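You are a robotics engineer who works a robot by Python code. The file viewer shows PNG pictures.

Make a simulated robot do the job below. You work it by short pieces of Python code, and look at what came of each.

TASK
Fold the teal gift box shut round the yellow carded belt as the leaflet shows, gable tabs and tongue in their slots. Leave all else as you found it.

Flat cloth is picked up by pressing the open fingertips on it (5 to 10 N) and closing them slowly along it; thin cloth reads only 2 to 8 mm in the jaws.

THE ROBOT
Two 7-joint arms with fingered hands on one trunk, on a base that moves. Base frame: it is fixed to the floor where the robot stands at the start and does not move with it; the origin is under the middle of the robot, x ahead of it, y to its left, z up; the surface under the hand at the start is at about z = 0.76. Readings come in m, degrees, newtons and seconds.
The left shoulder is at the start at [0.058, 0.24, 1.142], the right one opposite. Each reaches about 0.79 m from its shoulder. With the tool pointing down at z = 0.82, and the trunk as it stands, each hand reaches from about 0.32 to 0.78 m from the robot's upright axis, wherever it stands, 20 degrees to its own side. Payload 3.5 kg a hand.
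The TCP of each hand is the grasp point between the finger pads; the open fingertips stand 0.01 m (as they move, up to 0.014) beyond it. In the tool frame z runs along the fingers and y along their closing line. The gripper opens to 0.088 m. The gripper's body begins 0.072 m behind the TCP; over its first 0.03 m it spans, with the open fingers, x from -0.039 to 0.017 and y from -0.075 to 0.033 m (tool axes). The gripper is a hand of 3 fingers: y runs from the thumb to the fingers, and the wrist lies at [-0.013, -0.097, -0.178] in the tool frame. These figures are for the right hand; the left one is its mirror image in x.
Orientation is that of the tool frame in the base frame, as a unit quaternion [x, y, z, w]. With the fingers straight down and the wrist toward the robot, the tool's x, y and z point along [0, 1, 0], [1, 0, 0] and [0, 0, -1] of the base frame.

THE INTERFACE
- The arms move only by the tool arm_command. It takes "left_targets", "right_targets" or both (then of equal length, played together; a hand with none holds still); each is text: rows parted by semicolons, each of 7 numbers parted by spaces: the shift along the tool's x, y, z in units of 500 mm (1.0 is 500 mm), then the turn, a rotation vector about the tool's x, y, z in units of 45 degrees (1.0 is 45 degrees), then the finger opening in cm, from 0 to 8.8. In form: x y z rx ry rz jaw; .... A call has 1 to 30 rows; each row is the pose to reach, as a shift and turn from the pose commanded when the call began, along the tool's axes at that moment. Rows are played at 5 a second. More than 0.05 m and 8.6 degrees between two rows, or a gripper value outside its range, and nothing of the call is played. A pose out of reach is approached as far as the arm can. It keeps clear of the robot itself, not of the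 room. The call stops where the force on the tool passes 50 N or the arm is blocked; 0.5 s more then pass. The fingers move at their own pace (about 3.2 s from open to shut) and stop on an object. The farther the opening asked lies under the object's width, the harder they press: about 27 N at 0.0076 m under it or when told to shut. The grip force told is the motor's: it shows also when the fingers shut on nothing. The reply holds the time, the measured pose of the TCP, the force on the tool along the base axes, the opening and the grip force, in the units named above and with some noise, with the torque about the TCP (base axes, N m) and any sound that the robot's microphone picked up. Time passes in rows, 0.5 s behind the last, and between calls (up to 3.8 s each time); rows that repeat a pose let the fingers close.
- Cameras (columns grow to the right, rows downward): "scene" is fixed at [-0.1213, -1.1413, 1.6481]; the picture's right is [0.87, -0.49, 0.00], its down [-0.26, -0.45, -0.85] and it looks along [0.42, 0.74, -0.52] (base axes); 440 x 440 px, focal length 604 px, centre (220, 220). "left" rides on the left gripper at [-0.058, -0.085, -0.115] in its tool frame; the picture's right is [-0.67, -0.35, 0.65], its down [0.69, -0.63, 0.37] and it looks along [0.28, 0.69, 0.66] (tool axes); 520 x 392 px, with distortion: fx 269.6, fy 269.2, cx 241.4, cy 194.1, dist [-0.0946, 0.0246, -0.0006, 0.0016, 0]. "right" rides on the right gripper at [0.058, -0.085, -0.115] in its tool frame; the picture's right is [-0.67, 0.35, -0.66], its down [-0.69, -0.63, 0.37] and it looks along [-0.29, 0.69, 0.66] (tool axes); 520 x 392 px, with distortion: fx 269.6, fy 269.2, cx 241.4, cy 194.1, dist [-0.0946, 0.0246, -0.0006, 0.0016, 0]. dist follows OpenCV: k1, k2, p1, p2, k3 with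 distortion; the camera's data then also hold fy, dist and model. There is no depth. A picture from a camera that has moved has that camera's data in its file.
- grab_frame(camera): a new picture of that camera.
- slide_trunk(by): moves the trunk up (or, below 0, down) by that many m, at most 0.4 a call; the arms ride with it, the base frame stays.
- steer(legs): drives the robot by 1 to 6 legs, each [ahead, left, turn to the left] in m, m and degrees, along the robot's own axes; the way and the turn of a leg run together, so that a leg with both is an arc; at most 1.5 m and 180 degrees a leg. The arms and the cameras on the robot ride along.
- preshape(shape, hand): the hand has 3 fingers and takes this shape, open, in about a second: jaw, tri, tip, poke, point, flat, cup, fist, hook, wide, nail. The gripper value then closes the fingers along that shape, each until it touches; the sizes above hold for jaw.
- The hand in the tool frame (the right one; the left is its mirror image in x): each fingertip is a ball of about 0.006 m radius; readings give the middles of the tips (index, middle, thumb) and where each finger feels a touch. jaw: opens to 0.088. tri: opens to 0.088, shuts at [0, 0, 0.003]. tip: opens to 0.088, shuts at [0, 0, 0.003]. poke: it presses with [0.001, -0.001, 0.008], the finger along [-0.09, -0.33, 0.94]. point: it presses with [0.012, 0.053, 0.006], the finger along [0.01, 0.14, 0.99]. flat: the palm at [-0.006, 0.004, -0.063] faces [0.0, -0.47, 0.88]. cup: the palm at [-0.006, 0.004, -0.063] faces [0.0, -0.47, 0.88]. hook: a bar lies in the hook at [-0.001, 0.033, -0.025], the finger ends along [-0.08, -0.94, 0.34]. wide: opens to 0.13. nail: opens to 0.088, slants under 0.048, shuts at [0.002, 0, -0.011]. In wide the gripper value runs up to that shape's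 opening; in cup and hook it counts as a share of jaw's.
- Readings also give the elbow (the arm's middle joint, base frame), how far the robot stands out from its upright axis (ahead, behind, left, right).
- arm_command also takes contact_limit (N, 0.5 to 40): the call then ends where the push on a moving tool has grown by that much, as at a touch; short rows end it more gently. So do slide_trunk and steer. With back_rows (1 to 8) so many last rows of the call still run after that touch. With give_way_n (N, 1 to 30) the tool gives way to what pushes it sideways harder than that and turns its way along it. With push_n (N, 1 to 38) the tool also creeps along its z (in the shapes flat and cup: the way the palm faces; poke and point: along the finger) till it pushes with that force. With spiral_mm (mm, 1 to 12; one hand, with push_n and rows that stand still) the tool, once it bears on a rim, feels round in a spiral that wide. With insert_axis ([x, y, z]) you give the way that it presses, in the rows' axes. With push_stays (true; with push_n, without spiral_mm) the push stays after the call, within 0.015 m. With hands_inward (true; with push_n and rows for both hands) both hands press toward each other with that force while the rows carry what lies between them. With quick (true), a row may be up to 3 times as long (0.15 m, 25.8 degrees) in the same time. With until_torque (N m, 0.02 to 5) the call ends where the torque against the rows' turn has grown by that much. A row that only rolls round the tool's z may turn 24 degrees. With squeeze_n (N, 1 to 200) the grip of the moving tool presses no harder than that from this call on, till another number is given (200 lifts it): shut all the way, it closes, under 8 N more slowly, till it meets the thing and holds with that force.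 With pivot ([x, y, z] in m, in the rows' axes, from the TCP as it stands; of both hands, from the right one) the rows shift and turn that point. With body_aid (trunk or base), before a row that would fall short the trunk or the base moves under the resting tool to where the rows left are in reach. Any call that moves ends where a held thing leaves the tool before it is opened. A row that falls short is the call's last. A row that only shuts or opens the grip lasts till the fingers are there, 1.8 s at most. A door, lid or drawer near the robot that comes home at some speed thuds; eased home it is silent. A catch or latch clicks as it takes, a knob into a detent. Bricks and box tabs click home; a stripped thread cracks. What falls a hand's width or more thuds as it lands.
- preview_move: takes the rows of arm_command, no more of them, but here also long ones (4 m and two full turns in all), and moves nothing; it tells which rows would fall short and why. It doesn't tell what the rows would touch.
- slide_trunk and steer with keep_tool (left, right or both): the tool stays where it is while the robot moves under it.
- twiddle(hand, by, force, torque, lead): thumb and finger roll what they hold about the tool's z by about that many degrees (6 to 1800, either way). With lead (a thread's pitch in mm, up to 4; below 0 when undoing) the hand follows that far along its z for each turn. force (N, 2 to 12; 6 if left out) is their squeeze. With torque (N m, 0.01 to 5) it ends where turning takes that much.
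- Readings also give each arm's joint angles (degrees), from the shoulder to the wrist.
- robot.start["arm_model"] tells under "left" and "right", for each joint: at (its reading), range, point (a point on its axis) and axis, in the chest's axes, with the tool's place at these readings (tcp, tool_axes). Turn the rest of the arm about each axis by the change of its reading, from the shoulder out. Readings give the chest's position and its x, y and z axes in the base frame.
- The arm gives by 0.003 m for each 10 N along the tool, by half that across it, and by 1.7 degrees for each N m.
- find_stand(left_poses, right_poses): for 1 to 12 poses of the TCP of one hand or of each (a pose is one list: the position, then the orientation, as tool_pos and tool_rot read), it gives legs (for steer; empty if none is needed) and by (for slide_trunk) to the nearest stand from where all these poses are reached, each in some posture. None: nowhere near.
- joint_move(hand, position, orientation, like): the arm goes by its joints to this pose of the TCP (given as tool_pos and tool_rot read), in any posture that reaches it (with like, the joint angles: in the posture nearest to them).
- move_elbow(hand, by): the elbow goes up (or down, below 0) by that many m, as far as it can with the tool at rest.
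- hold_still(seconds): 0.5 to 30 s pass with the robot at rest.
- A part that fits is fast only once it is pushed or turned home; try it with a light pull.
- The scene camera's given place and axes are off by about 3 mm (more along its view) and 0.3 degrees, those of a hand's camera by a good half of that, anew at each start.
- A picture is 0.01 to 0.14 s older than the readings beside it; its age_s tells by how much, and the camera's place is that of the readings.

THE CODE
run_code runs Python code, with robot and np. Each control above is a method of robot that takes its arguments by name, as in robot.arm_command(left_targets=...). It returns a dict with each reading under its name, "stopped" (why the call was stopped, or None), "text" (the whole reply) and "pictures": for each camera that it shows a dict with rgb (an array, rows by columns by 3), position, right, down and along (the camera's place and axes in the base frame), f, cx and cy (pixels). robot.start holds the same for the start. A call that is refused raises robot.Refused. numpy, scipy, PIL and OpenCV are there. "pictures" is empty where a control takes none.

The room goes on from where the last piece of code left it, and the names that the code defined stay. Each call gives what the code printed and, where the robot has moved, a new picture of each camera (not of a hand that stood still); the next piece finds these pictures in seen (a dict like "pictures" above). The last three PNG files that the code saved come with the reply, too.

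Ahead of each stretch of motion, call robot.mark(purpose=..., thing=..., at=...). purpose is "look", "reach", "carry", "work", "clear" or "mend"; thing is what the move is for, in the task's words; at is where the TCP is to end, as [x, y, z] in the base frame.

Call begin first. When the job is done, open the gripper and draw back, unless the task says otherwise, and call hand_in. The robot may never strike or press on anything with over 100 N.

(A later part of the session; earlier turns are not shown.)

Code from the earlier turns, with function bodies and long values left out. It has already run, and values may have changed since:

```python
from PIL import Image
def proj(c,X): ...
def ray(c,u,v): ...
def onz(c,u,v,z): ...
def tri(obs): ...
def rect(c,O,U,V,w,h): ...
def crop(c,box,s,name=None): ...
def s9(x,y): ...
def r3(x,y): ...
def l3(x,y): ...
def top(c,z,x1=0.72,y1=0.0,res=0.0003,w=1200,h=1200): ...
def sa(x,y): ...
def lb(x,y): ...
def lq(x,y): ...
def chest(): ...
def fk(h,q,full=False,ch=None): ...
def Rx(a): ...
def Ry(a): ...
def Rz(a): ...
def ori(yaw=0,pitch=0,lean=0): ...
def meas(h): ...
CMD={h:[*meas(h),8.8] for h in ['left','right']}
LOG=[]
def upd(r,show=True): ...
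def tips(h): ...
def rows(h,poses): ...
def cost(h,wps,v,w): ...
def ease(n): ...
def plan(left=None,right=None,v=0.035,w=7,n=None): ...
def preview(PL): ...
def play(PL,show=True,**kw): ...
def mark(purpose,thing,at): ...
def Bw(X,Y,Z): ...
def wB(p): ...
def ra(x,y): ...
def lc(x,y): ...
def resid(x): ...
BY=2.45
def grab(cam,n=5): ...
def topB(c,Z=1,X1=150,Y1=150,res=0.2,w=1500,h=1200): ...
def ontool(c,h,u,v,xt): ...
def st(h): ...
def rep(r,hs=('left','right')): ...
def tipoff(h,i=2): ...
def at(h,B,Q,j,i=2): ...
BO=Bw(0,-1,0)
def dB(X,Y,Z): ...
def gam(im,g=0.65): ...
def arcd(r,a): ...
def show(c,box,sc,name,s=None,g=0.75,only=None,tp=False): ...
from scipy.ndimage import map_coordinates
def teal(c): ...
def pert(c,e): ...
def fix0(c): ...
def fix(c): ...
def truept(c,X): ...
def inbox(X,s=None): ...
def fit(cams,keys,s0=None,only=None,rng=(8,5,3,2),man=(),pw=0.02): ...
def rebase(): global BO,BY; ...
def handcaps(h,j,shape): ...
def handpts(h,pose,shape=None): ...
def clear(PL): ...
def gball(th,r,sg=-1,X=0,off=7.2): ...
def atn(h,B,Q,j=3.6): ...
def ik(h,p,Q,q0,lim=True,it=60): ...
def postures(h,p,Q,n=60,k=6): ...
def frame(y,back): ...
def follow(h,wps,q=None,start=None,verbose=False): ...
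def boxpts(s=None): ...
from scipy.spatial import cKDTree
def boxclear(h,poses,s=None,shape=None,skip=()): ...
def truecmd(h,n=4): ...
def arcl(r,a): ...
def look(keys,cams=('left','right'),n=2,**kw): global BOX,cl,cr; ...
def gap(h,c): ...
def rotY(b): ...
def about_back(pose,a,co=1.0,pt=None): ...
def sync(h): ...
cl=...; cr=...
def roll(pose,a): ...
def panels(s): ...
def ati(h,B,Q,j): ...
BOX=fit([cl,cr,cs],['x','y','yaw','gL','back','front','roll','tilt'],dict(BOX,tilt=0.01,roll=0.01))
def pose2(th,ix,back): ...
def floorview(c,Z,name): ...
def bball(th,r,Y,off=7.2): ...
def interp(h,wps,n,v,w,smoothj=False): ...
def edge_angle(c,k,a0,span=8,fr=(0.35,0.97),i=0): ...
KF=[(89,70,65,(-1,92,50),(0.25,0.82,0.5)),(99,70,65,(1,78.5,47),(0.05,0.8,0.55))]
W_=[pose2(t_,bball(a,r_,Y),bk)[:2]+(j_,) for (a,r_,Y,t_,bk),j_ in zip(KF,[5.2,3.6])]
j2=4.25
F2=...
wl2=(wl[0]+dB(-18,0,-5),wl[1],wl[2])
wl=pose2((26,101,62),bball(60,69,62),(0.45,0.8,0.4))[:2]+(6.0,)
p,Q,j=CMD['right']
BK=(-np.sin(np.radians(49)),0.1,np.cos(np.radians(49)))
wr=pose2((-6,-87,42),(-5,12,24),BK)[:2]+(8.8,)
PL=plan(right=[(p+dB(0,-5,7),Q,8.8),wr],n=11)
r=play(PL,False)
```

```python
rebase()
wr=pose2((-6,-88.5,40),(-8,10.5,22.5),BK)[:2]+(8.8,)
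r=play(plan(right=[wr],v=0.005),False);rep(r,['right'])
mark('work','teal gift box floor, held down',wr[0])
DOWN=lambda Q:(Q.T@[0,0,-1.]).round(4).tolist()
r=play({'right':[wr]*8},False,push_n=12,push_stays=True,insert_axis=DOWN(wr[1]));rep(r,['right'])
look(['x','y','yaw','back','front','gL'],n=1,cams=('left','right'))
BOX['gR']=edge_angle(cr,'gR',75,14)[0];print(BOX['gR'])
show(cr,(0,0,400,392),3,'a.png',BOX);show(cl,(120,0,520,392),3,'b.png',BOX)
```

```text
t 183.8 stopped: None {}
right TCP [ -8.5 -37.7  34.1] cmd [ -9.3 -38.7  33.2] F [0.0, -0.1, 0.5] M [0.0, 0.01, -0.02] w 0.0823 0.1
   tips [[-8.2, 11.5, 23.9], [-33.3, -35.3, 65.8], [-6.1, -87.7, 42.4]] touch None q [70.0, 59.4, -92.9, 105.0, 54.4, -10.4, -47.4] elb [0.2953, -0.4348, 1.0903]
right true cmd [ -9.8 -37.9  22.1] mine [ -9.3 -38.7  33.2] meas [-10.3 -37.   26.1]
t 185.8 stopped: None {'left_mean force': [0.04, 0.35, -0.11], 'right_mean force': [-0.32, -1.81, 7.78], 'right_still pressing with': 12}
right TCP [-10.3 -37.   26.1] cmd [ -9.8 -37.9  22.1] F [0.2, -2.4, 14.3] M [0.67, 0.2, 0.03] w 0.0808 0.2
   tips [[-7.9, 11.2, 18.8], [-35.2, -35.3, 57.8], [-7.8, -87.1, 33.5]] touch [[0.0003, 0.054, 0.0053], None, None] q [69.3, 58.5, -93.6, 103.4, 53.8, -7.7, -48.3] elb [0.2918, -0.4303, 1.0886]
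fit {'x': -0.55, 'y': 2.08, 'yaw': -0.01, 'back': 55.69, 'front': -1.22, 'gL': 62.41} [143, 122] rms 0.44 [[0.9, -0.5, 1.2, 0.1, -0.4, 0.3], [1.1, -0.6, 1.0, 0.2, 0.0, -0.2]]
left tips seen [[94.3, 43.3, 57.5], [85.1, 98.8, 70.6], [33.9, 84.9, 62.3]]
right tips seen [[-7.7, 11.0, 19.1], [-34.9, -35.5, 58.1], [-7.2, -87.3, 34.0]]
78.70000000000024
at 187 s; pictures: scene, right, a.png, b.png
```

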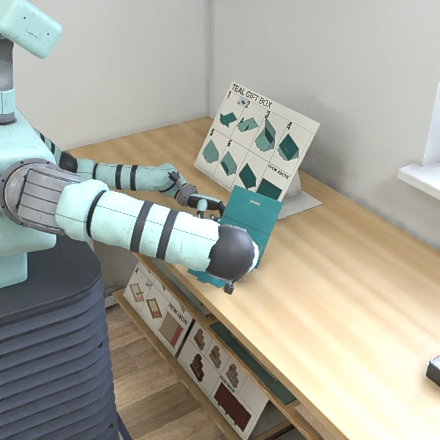

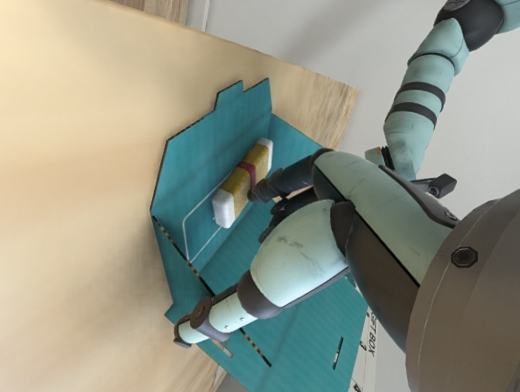

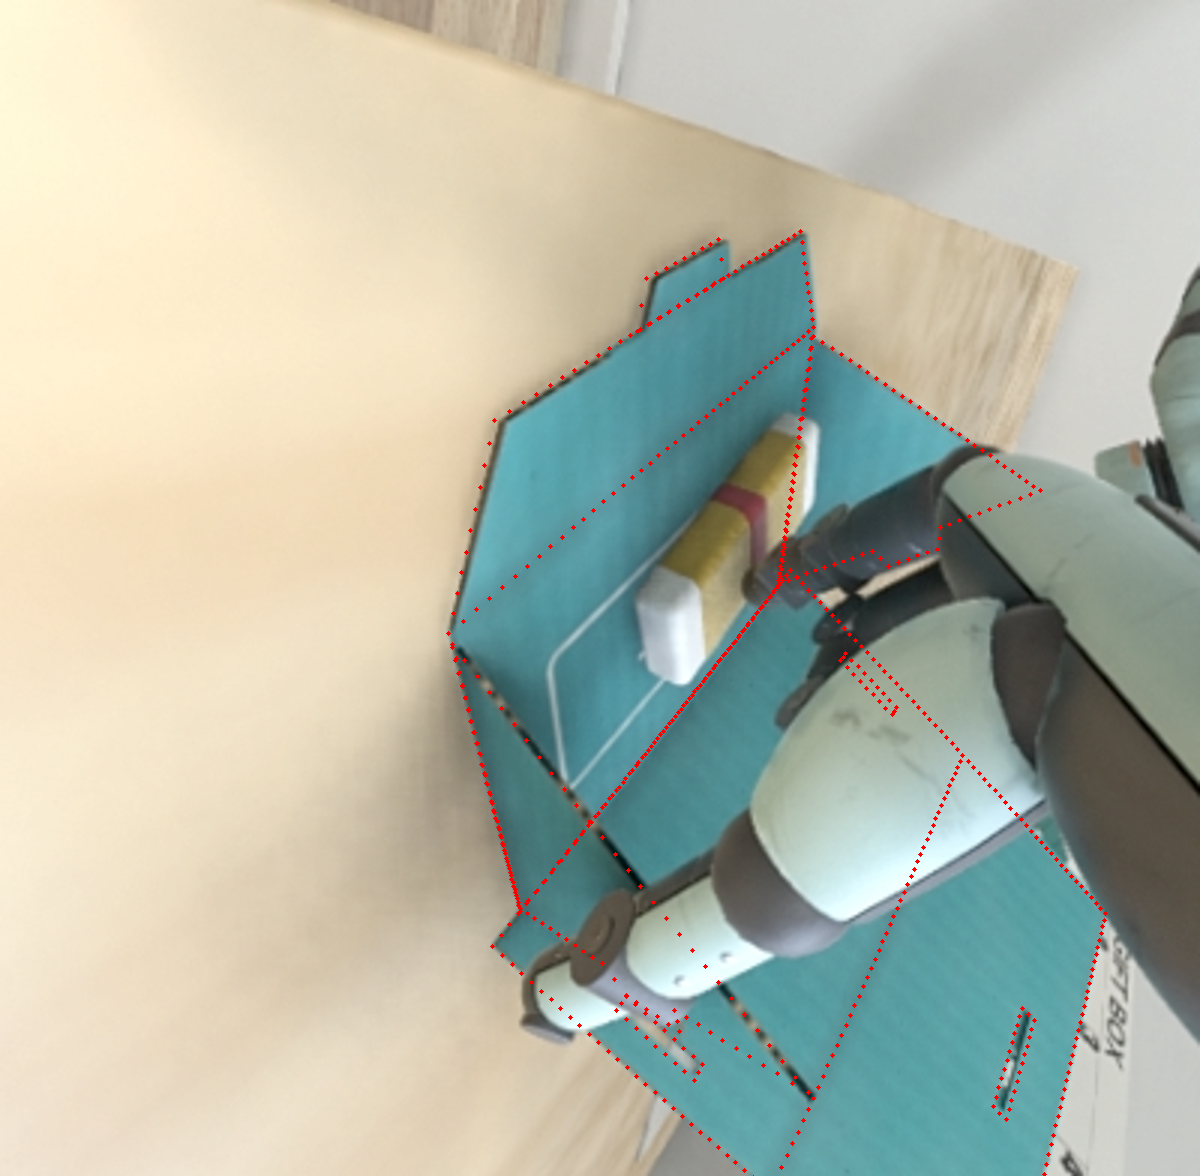

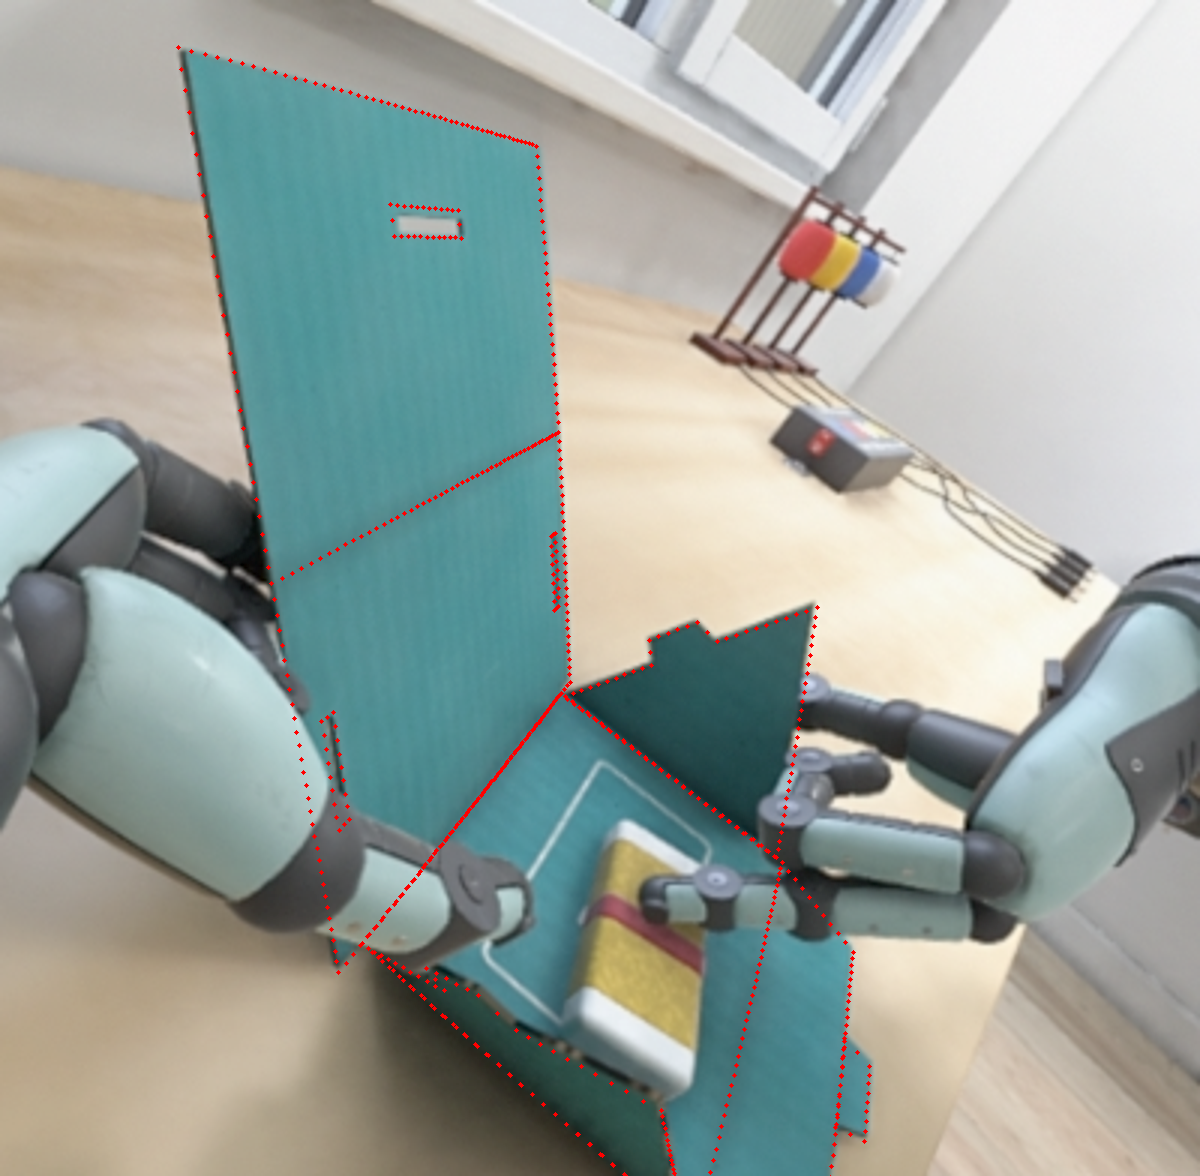

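```python
import inspect
look(['x','y','yaw','gL','back'],n=3)
cs_=grab('scene',4)
show(cl,np.array([0,0,520,392]),2,'/tmp/l.png',BOX)
show(cr,np.array([0,0,520,392]),2,'/tmp/r.png',BOX)
u=proj(fix(cs_),Bw(0,0,30)[None])[0];print(u)
show(cs_,np.array([int(u[0])-90,int(u[1])-90,int(u[0])+90,int(u[1])+60]),5,'/tmp/s.png')
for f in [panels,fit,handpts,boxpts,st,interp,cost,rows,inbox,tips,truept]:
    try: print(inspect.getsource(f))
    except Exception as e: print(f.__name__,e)
```

```text
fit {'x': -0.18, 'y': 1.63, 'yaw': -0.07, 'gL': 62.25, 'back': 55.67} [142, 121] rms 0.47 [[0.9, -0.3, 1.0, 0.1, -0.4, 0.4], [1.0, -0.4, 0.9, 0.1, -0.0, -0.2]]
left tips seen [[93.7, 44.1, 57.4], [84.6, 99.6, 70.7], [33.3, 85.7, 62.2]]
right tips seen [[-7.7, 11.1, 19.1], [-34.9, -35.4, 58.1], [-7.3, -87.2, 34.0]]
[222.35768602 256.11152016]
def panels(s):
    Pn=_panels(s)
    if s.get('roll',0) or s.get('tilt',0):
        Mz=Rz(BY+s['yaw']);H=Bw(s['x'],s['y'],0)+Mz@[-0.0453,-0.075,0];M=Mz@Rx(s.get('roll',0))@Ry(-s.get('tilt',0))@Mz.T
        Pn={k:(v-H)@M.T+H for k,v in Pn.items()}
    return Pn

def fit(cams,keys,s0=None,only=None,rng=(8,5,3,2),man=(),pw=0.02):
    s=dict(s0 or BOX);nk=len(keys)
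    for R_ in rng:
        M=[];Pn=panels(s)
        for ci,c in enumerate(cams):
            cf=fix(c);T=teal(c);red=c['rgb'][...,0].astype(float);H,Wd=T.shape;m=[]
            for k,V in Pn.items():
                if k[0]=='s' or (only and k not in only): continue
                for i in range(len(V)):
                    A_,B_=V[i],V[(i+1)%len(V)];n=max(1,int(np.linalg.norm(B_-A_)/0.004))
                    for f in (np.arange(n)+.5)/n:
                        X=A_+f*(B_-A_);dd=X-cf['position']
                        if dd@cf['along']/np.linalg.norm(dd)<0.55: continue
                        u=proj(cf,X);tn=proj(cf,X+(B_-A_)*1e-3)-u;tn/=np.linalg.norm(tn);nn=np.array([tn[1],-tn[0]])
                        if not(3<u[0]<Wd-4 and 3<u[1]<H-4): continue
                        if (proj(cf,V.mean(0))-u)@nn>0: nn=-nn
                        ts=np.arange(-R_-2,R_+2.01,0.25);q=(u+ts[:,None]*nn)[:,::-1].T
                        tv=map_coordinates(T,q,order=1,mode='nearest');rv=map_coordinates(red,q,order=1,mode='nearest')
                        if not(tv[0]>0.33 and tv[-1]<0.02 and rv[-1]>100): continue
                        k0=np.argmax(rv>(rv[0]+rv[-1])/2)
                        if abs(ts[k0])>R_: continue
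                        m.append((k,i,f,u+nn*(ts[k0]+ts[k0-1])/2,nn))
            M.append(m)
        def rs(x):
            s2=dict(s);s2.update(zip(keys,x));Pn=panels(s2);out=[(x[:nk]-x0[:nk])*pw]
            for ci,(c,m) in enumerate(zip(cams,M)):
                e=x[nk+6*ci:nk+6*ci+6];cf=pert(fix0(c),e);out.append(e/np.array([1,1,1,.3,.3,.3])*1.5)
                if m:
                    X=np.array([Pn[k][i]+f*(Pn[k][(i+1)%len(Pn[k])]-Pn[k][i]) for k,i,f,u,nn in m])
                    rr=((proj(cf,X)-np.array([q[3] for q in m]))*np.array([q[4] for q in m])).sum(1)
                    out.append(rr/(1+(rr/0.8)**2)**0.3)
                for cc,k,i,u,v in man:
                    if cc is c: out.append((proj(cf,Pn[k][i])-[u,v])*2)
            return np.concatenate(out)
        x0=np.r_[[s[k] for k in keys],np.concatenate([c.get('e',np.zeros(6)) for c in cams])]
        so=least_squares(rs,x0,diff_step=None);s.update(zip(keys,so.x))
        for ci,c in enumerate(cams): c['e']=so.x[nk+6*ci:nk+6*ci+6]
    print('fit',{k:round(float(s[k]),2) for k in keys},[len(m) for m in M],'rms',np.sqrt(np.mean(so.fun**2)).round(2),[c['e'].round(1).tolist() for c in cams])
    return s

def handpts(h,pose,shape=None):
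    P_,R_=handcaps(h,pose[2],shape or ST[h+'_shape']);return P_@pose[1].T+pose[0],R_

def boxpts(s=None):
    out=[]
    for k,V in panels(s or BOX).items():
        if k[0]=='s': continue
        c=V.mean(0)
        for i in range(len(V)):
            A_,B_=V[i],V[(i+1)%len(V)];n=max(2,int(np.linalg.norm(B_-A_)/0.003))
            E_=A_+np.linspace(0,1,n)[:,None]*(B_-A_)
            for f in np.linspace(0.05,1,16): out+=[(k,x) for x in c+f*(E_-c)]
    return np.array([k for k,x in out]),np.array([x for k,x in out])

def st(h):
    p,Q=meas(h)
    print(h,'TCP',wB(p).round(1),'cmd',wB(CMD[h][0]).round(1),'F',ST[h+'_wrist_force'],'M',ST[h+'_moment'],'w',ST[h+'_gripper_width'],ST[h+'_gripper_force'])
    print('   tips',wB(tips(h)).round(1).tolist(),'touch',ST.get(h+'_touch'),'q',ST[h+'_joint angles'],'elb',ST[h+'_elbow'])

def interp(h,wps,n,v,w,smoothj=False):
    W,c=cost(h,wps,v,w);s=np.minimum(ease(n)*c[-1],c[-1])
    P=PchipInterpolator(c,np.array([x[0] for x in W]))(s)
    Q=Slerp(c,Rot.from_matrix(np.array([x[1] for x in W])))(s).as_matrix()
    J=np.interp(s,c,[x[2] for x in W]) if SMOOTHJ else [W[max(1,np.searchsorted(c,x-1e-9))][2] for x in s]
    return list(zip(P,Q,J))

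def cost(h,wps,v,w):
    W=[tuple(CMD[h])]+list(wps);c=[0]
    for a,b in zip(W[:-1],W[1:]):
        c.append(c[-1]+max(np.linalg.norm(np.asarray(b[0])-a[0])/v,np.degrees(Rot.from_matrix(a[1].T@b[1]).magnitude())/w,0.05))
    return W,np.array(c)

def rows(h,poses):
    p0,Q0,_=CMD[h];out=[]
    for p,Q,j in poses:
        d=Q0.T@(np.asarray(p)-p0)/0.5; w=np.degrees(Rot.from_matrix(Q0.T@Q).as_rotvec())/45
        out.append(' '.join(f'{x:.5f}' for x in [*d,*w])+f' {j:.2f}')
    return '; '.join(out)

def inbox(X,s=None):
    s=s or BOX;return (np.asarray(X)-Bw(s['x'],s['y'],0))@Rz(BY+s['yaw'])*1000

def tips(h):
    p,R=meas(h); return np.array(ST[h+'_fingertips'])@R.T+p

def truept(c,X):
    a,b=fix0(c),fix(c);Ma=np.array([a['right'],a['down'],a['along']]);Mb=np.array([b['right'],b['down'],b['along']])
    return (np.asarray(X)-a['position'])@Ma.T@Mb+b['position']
at 187 s; pictures: l.png, r.png, s.png
```

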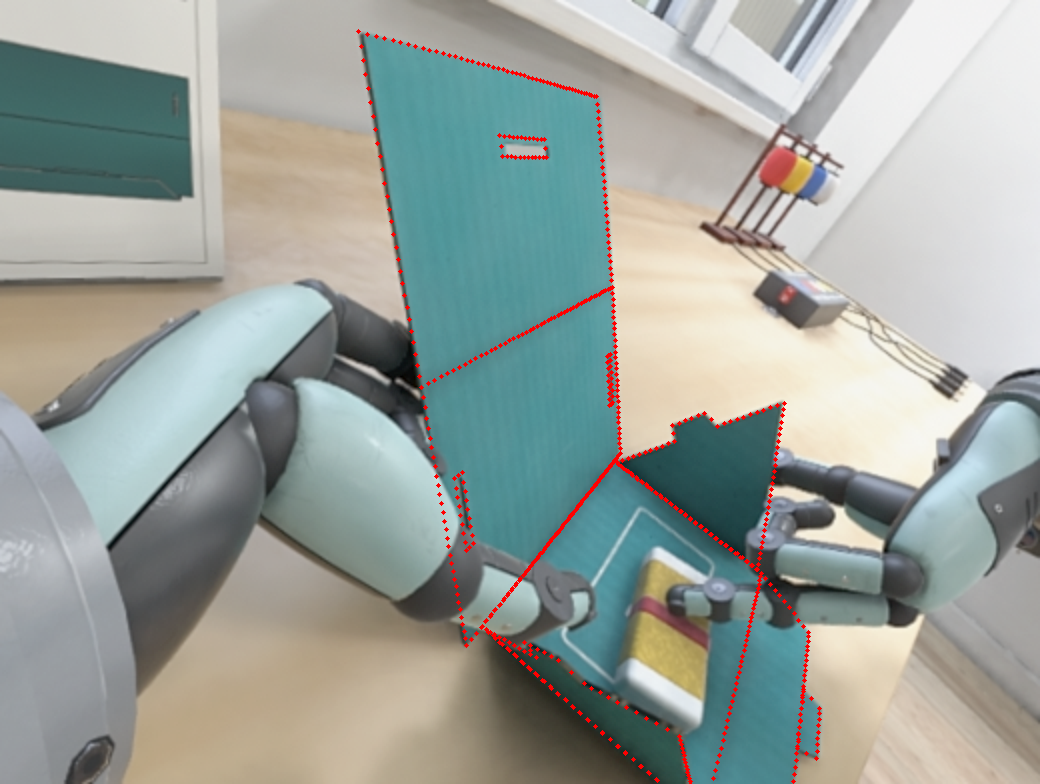

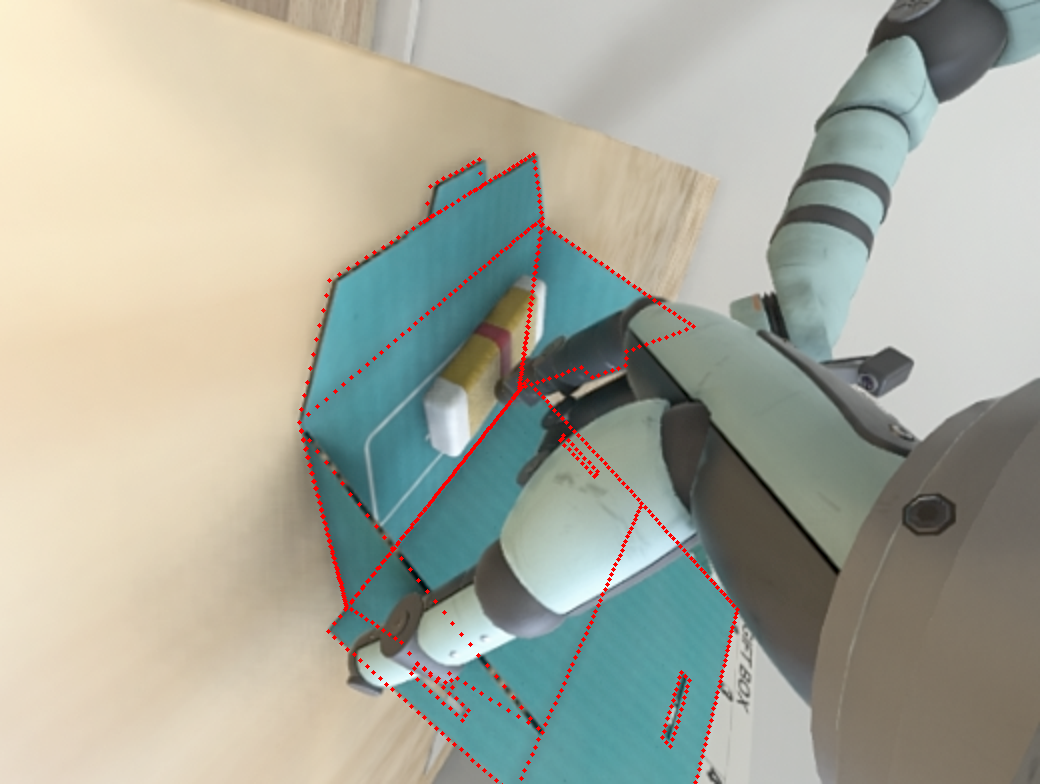

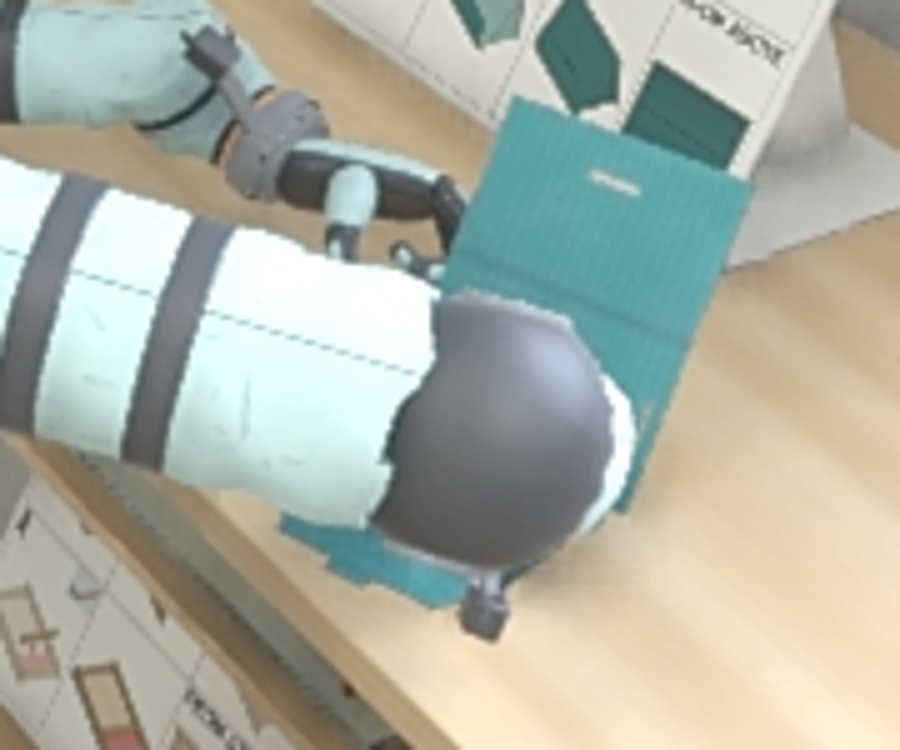

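```python
rebase()
K1=pose2((28,103,62),bball(60,73,58),(0.5,0.78,0.39))
K2=pose2((10,103,57),bball(75,70,64),(0.4,0.8,0.42))
K3=pose2((-1,94,50),bball(89,70,64),(0.25,0.82,0.5))
K4=pose2((1,78,47),bball(99,69,63),(0.05,0.8,0.55))
K5=pose2((-4,72.5,46),bball(105,68,62),(0.0,0.8,0.57))
print([k[2] for k in (K1,K2,K3,K4,K5)])
print('cur backdir',-(CMD['left'][1][:,2]@Rz(BY)).round(2),'y',(CMD['left'][1][:,1]@Rz(BY)).round(2))
for th,K,g in [(55.7,CMD['left'],62),(60,K1,62),(75,K2,62),(89,K3,64),(99,K4,83),(105,K5,90)]:
    boxclear('left',[K],dict(BOX,back=th,gL=g)); boxclear('left',[K],dict(BOX,back=th,gL=g),skip=('back',));
for th in (90,105,115,120,123):
    boxclear('right',[CMD['right']],dict(BOX,back=th,gR=78),skip=('gR','floor'))
```

```text
[np.float64(6.25), np.float64(6.0), np.float64(5.32), np.float64(3.65), np.float64(3.33)]
cur backdir [0.55 0.74 0.39] y [ 0.82 -0.57 -0.07]
left box ['back/3:2']
left box ['front/3:6']
left box ['back/3:0']
left box ['front/4:6']
left box ['back/3:0']
left box ['gL/0:2']
left box ['gL/0:-3']
left box ['gL/0:-3']
left box ['back/3:0']
left box ['gL/0:0']
left box ['back/3:0']
left box ['gL/0:1']
right box ['flap/4:21']
right box ['flap/4:21']
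right box ['flap/4:21']
right box ['flap/4:21']
right box ['front/10:15']
at 187 s; pictures: none, as the robot has not moved
```

```python
K1=pose2((28,105,60),bball(60,72,60),(0.5,0.78,0.39));K1=(K1[0],K1[1],6.0)
K2=pose2((9,103,54),bball(77,70,62),(0.4,0.8,0.42));print(K2[2]);K2=(K2[0],K2[1],6.0)
mark('work','back panel of the gift box',K2[0])
PL=plan(left=[K1,K2],v=0.005,w=2);print(len(PL['left']));preview(PL);clear(PL)
r=play(PL,False);rep(r)
look(['x','y','yaw','gL','back'],n=2)
show(cl,np.array([0,0,520,392]),2,'/tmp/l.png',BOX)
```

```text
6.06
11
every row is in reach
left fingertips at the last pose, as now bent (base frame): [[0.538, 0.012, 0.827], [0.508, 0.062, 0.831], [0.468, 0.028, 0.813]]
hand-hand [91, 94, 98, 99, 99, 98, 97, 95, 93, 91, 89]
left table [50, 50, 51, 52, 52, 51, 50, 49, 48, 47, 47]
t 189.8 stopped: None {'right_still pressing with': 12}
left TCP [38.9 82.7 62.2] cmd [39.9 84.8 61.9] F [-0.2, 0.4, 0.9] M [-0.02, -0.01, -0.01] w 0.0643 7.4
   tips [[66.6, 59.7, 66.9], [56.0, 116.6, 72.4], [7.6, 101.3, 54.6]] touch None q [27.2, 27.0, -29.6, 88.1, 102.4, -35.7, 10.7] elb [0.1845, 0.351, 0.8946]
right TCP [ -9.7 -35.3  27.6] cmd [ -9.5 -39.6  22.1] F [-2.5, 3.5, 12.4] M [0.55, 0.19, 0.06] w 0.0752 0.0
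   tips [[-7.9, 5.2, 18.6], [-34.6, -33.7, 59.3], [-7.1, -85.4, 35.0]] touch [[0.002, 0.0452, 0.0082], None, None] q [69.6, 58.6, -93.6, 103.7, 53.9, -8.0, -48.1] elb [0.2937, -0.4318, 1.0885]
fit {'x': -0.58, 'y': 0.96, 'yaw': 0.36, 'gL': 65.95, 'back': 76.54} [83, 103] rms 0.48 [[0.1, -0.2, 1.3, 0.0, -0.3, 0.2], [0.4, -1.1, 0.6, 0.2, 0.1, -0.3]]
left tips seen [[68.7, 57.6, 66.4], [58.3, 114.5, 72.0], [9.9, 99.4, 53.9]]
right tips seen [[-8.3, 6.0, 18.4], [-35.1, -32.8, 59.1], [-7.5, -84.6, 35.1]]
at 193 s; pictures: scene, right, left, l.png
```

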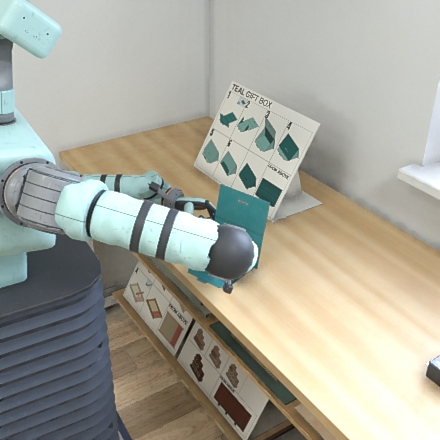

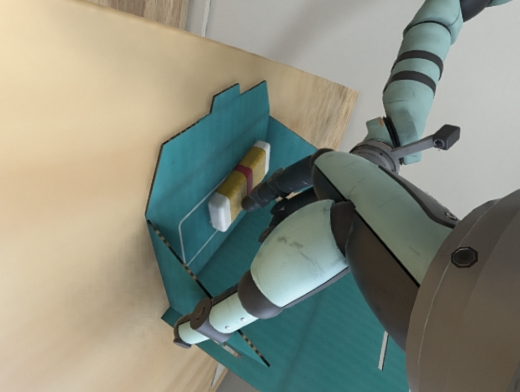

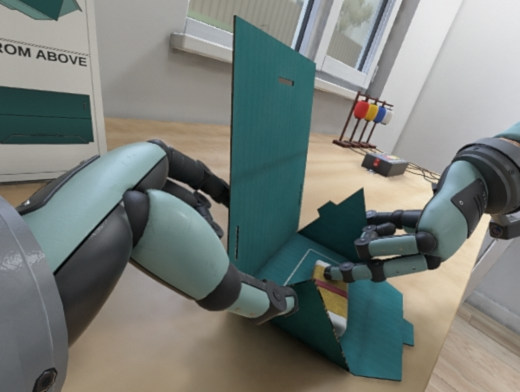

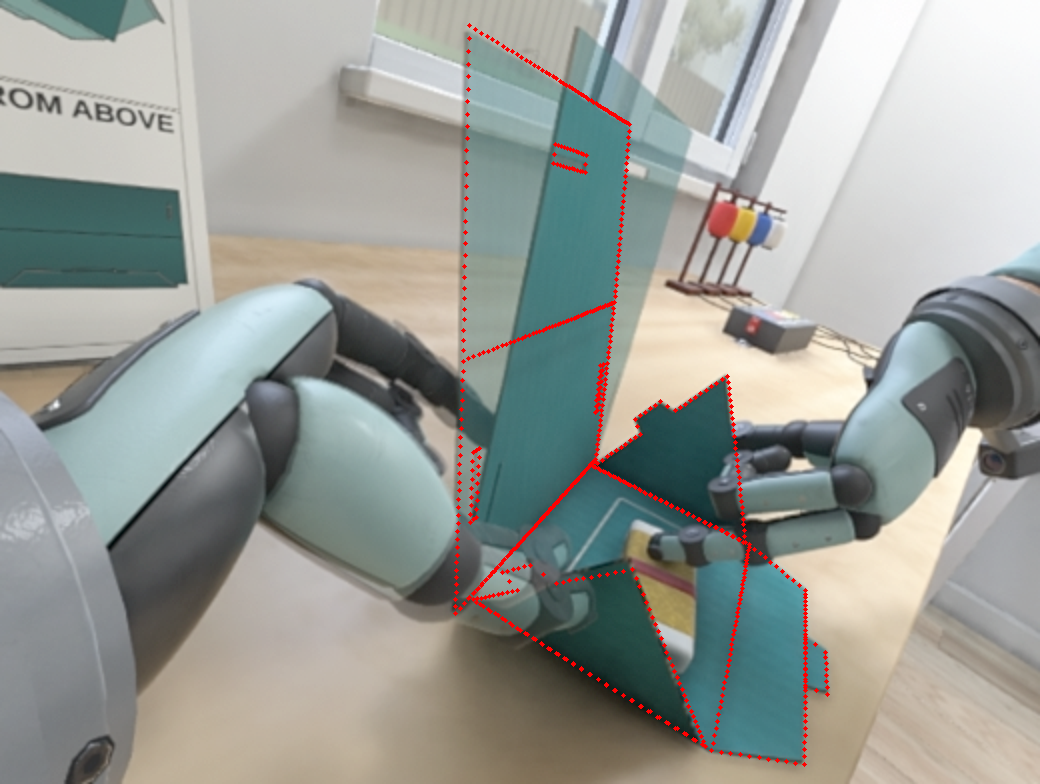

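```python
for i in range(3):
    g_=robot.grab_frame(camera='left');print({k:v for k,v in g_.items() if k not in('pictures',)})
    Image.fromarray(g_['pictures']['left']['rgb']).resize((1040,784),Image.BICUBIC).save(f'/tmp/l{i}.png')
```

```text
{'stopped': None, 'text': 'taken', 'taken': ''}
{'stopped': None, 'text': 'taken', 'taken': ''}
{'stopped': None, 'text': 'taken', 'taken': ''}
at 196 s; pictures: l0.png, l1.png, l2.png
```

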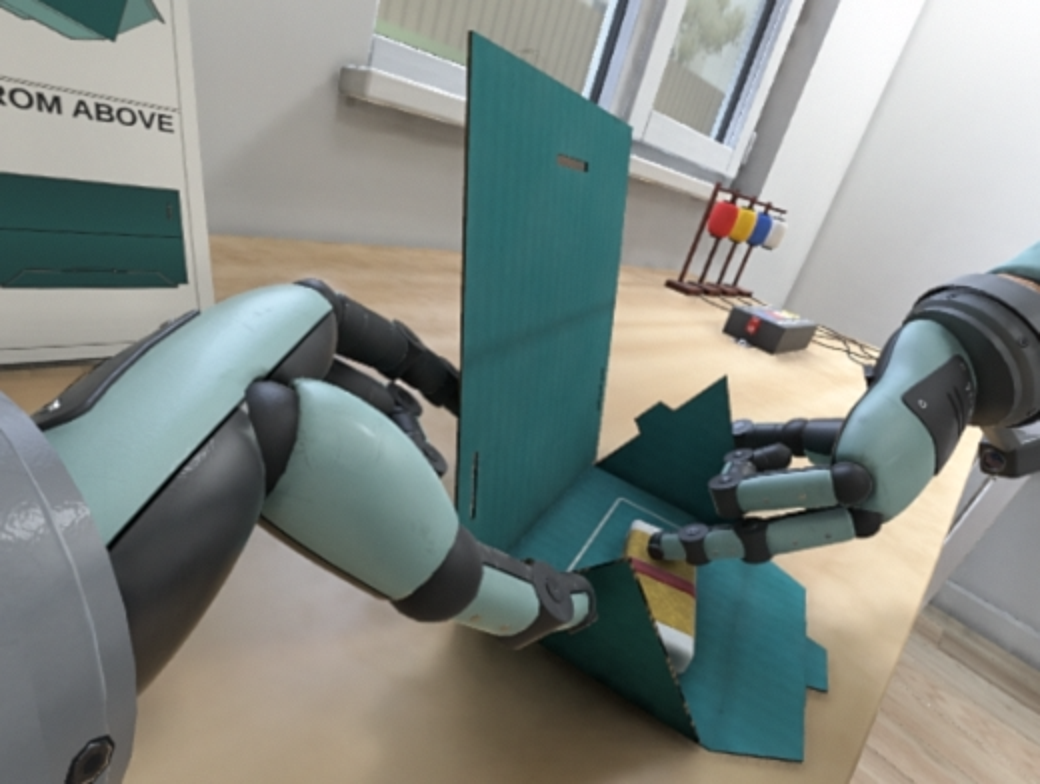

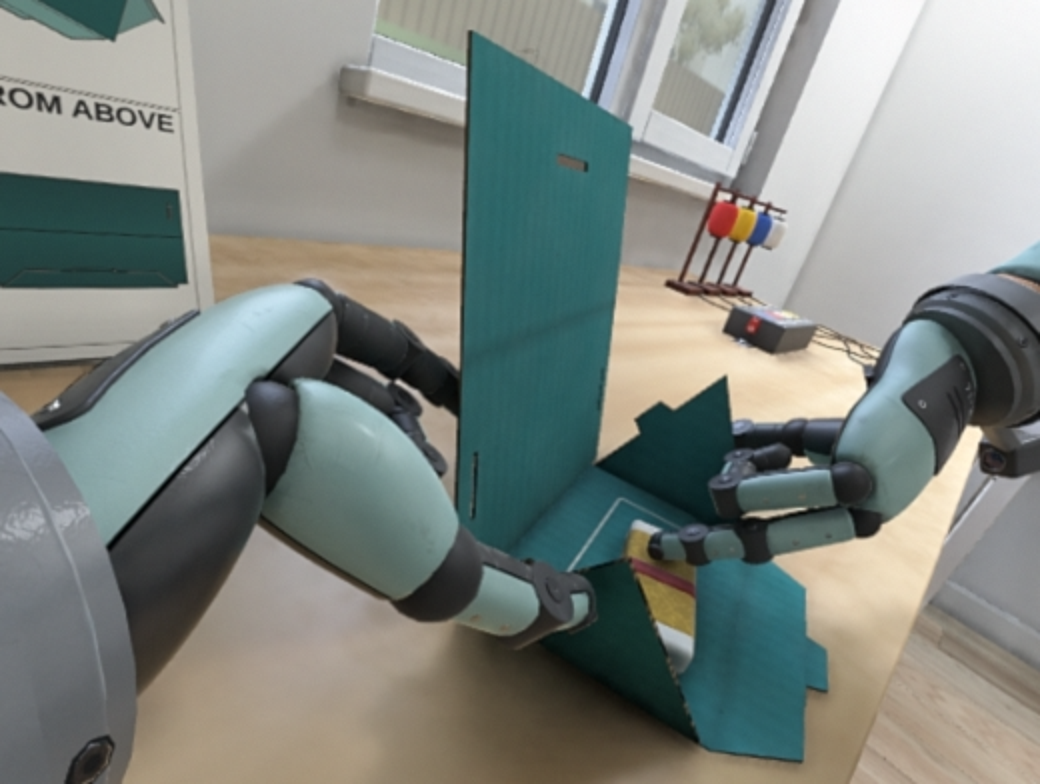

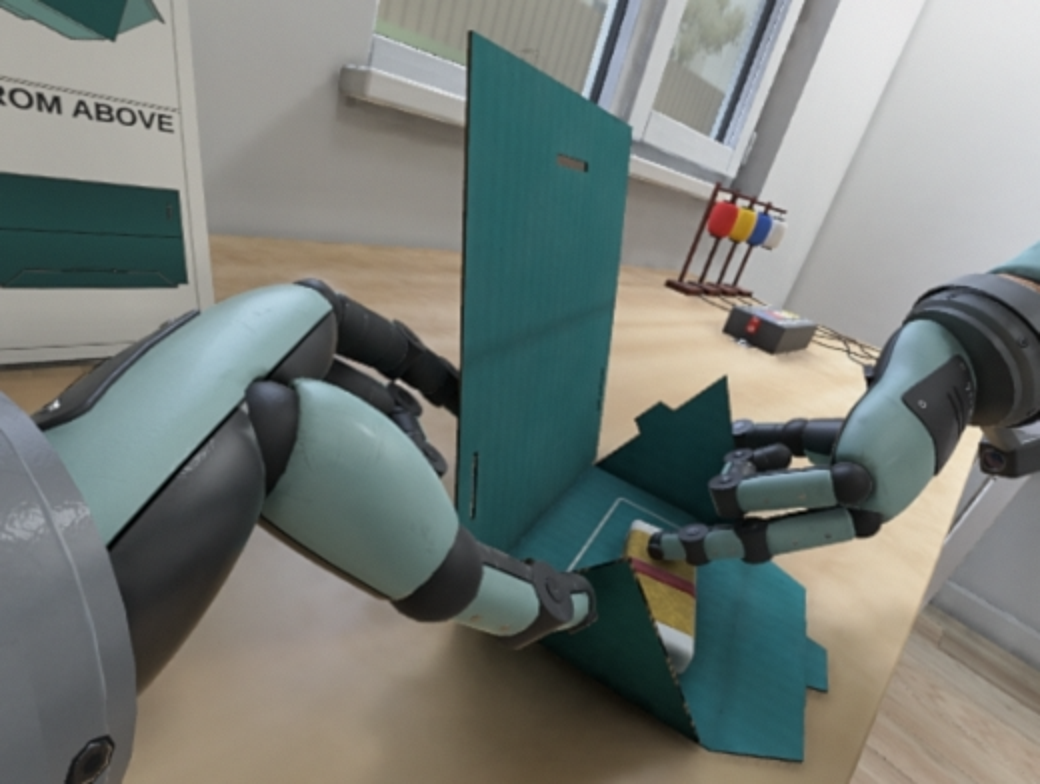

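```python
r=robot.hold_still(seconds=0.5);upd(r,False);rep(r);print(r['text'])
look(['x','y','yaw','gL','back','front'],n=2)
print(edge_angle(cr,'gR',79)[0])
for x in LOG[-14:]: print(x.get('clock'),x.get('left_gripper_width'),x.get('left_gripper_force'),x.get('left_touch'),x.get('right_gripper_width'),x.get('right_gripper_force'),x.get('right_wrist_force'))
```

```text
t 198.9 stopped: None {'left_mean force': [0.47, -0.1, 0.26], 'right_mean force': [-1.72, 2.75, 10.73], 'right_still pressing with': 12}
left TCP [38.9 82.6 62.3] cmd [39.9 84.8 61.9] F [0.3, -0.5, 0.5] M [0.03, 0.03, -0.01] w 0.0603 0.1
   tips [[66.7, 60.6, 67.9], [56.1, 116.6, 72.5], [7.7, 101.3, 54.7]] touch None q [27.2, 27.0, -29.6, 88.1, 102.3, -35.6, 10.7] elb [0.1886, 0.3494, 0.8907]
right TCP [ -9.6 -36.4  29. ] cmd [ -9.5 -39.6  22.1] F [-1.8, 2.2, 10.8] M [0.5, 0.17, 0.06] w 0.0738 0.1
   tips [[-7.9, 4.1, 19.9], [-34.5, -34.6, 60.7], [-7.0, -86.5, 36.5]] touch [[0.0026, 0.0464, 0.0092], None, None] q [69.6, 58.7, -93.4, 103.9, 53.9, -8.3, -48.0] elb [0.2933, -0.4335, 1.089]
clock: 198.9
left_tool_pos: [0.5036, 0.0222, 0.8223]
left_tool_rot: [0.69, 0.487, -0.365, 0.391]
left_wrist_force: [0.3, -0.5, 0.5]
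left_mean force: [0.47, -0.1, 0.26]
left_moment: [0.03, 0.03, -0.01]
left_gripper_width: 0.0603
left_gripper_force: 0.1
left_shape: tip
left_fingertips: [[-0.0001, 0.0358, 0.0026], [0.0065, -0.0032, -0.0387], [-0.0003, -0.0371, 0.0025]]
left_joint angles: [27.2, 27.0, -29.6, 88.1, 102.3, -35.6, 10.7]
left_elbow: [0.1886, 0.3494, 0.8907]
right_tool_pos: [0.5024, -0.1063, 0.789]
right_tool_rot: [-0.214, 0.884, 0.009, 0.416]
right_wrist_force: [-1.8, 2.2, 10.8]
right_mean force: [-1.72, 2.75, 10.73]
right_still pressing with: 12
right_moment: [0.5, 0.17, 0.06]
right_gripper_width: 0.0738
right_gripper_force: 0.1
right_shape: tip
right_fingertips: [[0.0001, 0.0414, 0.0036], [-0.0072, -0.0028, -0.0396], [-0.0004, -0.0507, 0.0015]]
right_touch: [[0.0026, 0.0464, 0.0092], -, -]
right_joint angles: [69.6, 58.7, -93.4, 103.9, 53.9, -8.3, -48.0]
right_elbow: [0.2933, -0.4335, 1.089]
trunk travel left (down, up): [-0.223, 0.231]
robot x, y, heading: [0.0017, 0.0011, -0.2]
stands out: [0.554, 0.23, 0.427, 0.507]
chest position: [0.0137, 0.0019, 1.146]
chest axes: [[0.9897, 0.0, -0.143], [0.0, 1.0, -0.0004], [0.143, 0.0004, 0.9897]]
fit {'x': 0.11, 'y': 0.11, 'yaw': -0.09, 'gL': 67.28, 'back': 76.4, 'front': -0.54} [157, 96] rms 0.51 [[0.8, -0.2, 1.6, 0.1, -0.4, 0.3], [0.7, -1.1, 1.2, 0.0, 0.0, -0.3]]
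left tips seen [[67.8, 59.3, 67.6], [56.7, 115.2, 72.4], [8.6, 99.7, 54.2]]
right tips seen [[-8.2, 6.0, 19.7], [-34.8, -32.7, 60.5], [-7.0, -84.6, 36.6]]
80.89999999999944
157.2 0.0603 0.0 [[-0.0056, 0.0341, -0.0182], None, None] 0.0 5.7 [0.9, 0.3, 2.5]
162.3 0.0605 0.1 None 0.0501 0.1 [0.5, -0.6, 0.7]
164.6 0.0605 0.0 None 0.0501 0.1 [0.0, 0.1, -0.1]
166.1 0.0629 0.0 [[-0.0056, 0.0335, -0.0164], None, None] 0.0499 0.0 [0.7, -0.1, 2.0]
167.6 0.0632 0.0 [[-0.0054, 0.0342, -0.0174], None, None] 0.0504 0.0 [-0.2, -0.7, 3.3]
170.8 0.0614 0.1 [[-0.0029, 0.031, 0.0054], None, None] 0.0504 0.2 [-0.6, 0.8, 3.9]
173.3 0.035 0.1 [None, None, [-0.001, -0.0231, 0.0062]] 0.0497 0.0 [-0.6, -0.9, 4.6]
176.1 0.0367 0.1 [None, [0.0027, 0.0023, -0.0224], None] 0.0408 0.1 [0.5, -1.4, 4.4]
179.7 0.0594 0.0 None 0.0428 0.0 [0.4, -2.1, 4.6]
182.5 0.0594 0.0 None 0.0823 0.1 [0.4, -0.6, -0.9]
183.8 0.0594 0.0 None 0.0823 0.1 [0.0, -0.1, 0.5]
185.8 0.0599 0.1 None 0.0808 0.2 [0.2, -2.4, 14.3]
189.8 0.0643 7.4 None 0.0752 0.0 [-2.5, 3.5, 12.4]
198.9 0.0603 0.1 None 0.0738 0.1 [-1.8, 2.2, 10.8]
at 202 s; pictures: scene
```

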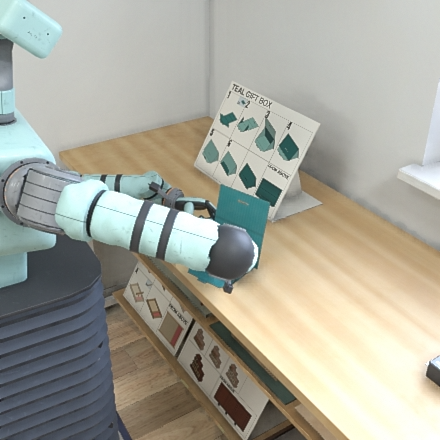

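```python
def poseL(th,thumb,r,back,j=6.0,off=7.2):
    b=np.array(bball(th,r,0,off));t=np.array(thumb,float);D=j*10+12.5
    dy=np.sqrt(D**2-(b[0]-t[0])**2-(b[2]-t[2])**2);b[1]=t[1]-dy
    P=pose2(t,b,back);print(th,'index',b.round(1));return (P[0],P[1],j)
for bk in [(0.6,0.62,0.5),(0.5,0.65,0.57),(0.45,0.62,0.65)]:
    A1=poseL(88,(4,90,49),71,(np.array(bk)+[0.4,0.8,0.42])/2)
    A2=poseL(102,(0,74,43),72,bk)
    PL=plan(left=[A1,A2],v=0.004,w=2);preview(PL);clear(PL)
    follow('left',[A1,A2])
    for th,K,g in [(88,A1,72),(102,A2,88)]:
        P_,R_=handpts('left',K);Kk,X=boxpts(dict(BOX,back=th,gL=g));dd,ii=cKDTree(X).query(P_);print(th,(1000*(dd-R_)).reshape(-1,7).min(1).round(0))
print([ (j['range']) for j in robot.start['arm_model']['left']['joints']] if 'joints' in robot.start['arm_model']['left'] else robot.start['arm_model']['left'])
```

```text
88 index [55.  43.6 71.4]
102 index [37.4 19.4 72.6]
every row is in reach
left fingertips at the last pose, as now bent (base frame): [[0.526, -0.039, 0.832], [0.512, 0.017, 0.831], [0.47, -0.002, 0.802]]
hand-hand [88, 86, 83, 81, 78, 75, 73, 70, 68, 65, 63, 60, 58, 57]
left table [47, 46, 45, 44, 43, 42, 41, 41, 40, 39, 38, 37, 36, 36]
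left [35.0, 17.0, -25.0, 70.0, 124.0, -60.0, -19.0] err 0.0001 [0.22 0.3  0.89]
88 [  2.  16.  33.   0.   6.  16.   6.   5.  11.  27.  82. 116.]
102 [  0.  16.  21.   0.   8.  22.   6.   6.  18.  31.  66. 101.]
88 index [55.  43.6 71.4]
102 index [37.4 19.4 72.6]
every row is in reach
left fingertips at the last pose, as now bent (base frame): [[0.526, -0.041, 0.832], [0.51, 0.016, 0.835], [0.471, -0.002, 0.802]]
hand-hand [88, 86, 84, 81, 79, 76, 74, 72, 70, 67, 65, 62, 60, 58, 57]
left table [47, 46, 45, 44, 44, 43, 42, 41, 40, 40, 39, 38, 37, 37, 36]
left [34.0, 20.0, -28.0, 77.0, 115.0, -52.0, -16.0] err 0.0002 [0.22 0.31 0.89]
88 [  2.  16.  32.   0.   6.  14.   6.   4.  11.  25.  81. 115.]
102 [ 0. 16. 21.  0.  7. 20.  5.  5. 16. 27. 63. 97.]
88 index [55.  43.6 71.4]
102 index [37.4 19.4 72.6]
every row is in reach
left fingertips at the last pose, as now bent (base frame): [[0.526, -0.039, 0.833], [0.507, 0.015, 0.838], [0.471, -0.002, 0.802]]
hand-hand [89, 87, 85, 82, 80, 78, 76, 73, 71, 69, 67, 65, 62, 60, 58, 57]
left table [47, 46, 45, 45, 44, 43, 42, 42, 41, 40, 40, 39, 38, 37, 37, 36]
left [34.0, 22.0, -31.0, 82.0, 106.0, -46.0, -12.0] err 0.0002 [0.22 0.32 0.9 ]
88 [  2.  15.  31.   0.   5.  13.   5.   4.  10.  23.  80. 115.]
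102 [ 0. 16. 20.  0.  7. 18.  4.  4. 15. 24. 60. 95.]
{'at': [16.35, 26.24, 2.89, 143.67, 81.0, -145.33, 81.42], 'range': [[-66.0, 170.0], [-23.0, 147.0], [-147.0, 147.0], [2.0, 144.0], [-164.0, 164.0], [-164.0, 164.0], [-172.0, 172.0]], 'point': [[0.0367, 0.1724, 0.001], [0.0423, 0.2395, 0.0018], [0.0677, 0.2785, -0.0757], [0.1543, 0.3682, -0.2481], [0.2125, 0.3409, -0.1768], [0.2786, 0.269, -0.0087], [0.3177, 0.2691, -0.0474]], 'axis': [[0.0009, -0.9552, -0.296], [0.9588, -0.0833, 0.2715], [-0.2803, -0.4308, 0.8578], [0.0938, -0.9017, -0.4222], [-0.3402, 0.3695, -0.8647], [-0.9577, -0.1295, -0.257], [-0.7109, -0.0006, 0.7033]], 'slides': [False, False, False, False, False, False, False], 'tcp': [0.4002, 0.2565, -0.1707], 'tool_axes': [[-0.0005, 1.0, 0.0003], [0.9895, 0.0004, 0.1445], [0.1445, 0.0004, -0.9895]]}
at 205 s; pictures: scene
```

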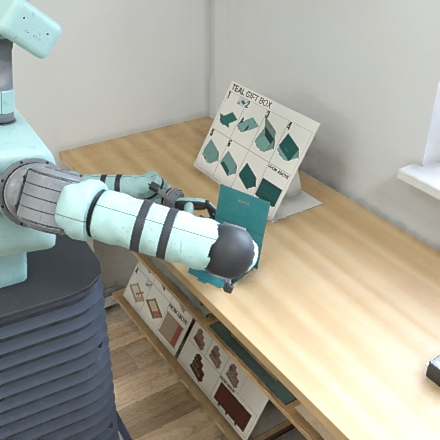

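```python
bkL=(0.58,0.63,0.52)
A1=poseL(88,(4,92,49),71,(np.array(bkL)+[0.4,0.8,0.42])/2)
A2=poseL(102,(1,77.5,43),72,bkL)
mark('work','back panel and left gable of the gift box',A2[0])
PL=plan(left=[A1,A2],v=0.004,w=2)
r=play(PL,False,squeeze_n=2);rep(r)
look(['x','y','yaw','gL','back'],n=1,) if False else None
BOX.update(back=100,gL=87)
look(['x','y','yaw','gL','back'],n=2,rng=(14,8,5,3,2))
print('gR',edge_angle(cr,'gR',81)[0],'gL',edge_angle(cl,'gL',BOX['gL'])[0])
show(cl,np.array([0,0,520,392]),2,'/tmp/l.png',BOX)
show(cr,np.array([0,0,520,392]),2,'/tmp/r.png',BOX)
```

```text
88 index [55.  45.6 71.4]
102 index [37.4 22.2 72.6]
t 209.4 stopped: None {'right_still pressing with': 12}
left TCP [20.2 49.3 59.6] cmd [20.9 51.8 59.3] F [-0.2, 1.4, 0.5] M [0.02, -0.01, 0.02] w 0.0624 0.0
   tips [[35.8, 19.1, 72.2], [44.7, 77.1, 73.0], [-0.0, 75.8, 43.1]] touch [[-0.0036, 0.0335, 0.0068], None, None] q [34.6, 18.0, -25.3, 72.4, 122.1, -58.6, -18.5] elb [0.2252, 0.3035, 0.8948]
right TCP [ -8.5 -37.2  29.9] cmd [ -9.5 -39.6  22.1] F [-2.1, 0.3, 12.0] M [0.49, 0.18, 0.1] w 0.0731 0.0
   tips [[-6.4, 1.0, 21.0], [-33.4, -35.5, 61.6], [-5.8, -87.3, 37.4]] touch [[0.0028, 0.0431, 0.0091], None, None] q [69.8, 58.6, -93.7, 103.7, 54.0, -8.1, -48.1] elb [0.2937, -0.4336, 1.0909]
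fit {'x': -0.66, 'y': -0.06, 'yaw': 0.07, 'gL': 85.1, 'back': 101.05} [128, 95] rms 0.46 [[0.4, 0.5, 1.1, -0.1, -0.1, 0.4], [0.7, -0.3, 0.7, 0.0, 0.1, -0.3]]
left tips seen [[36.5, 18.3, 71.0], [45.5, 76.3, 72.1], [0.9, 75.1, 42.0]]
right tips seen [[-5.6, 2.3, 21.5], [-32.8, -34.2, 62.0], [-5.0, -86.0, 38.1]]
gR 81.6999999999995 gL 84.59864544991464
at 212 s; pictures: scene, left, l.png, r.png
```

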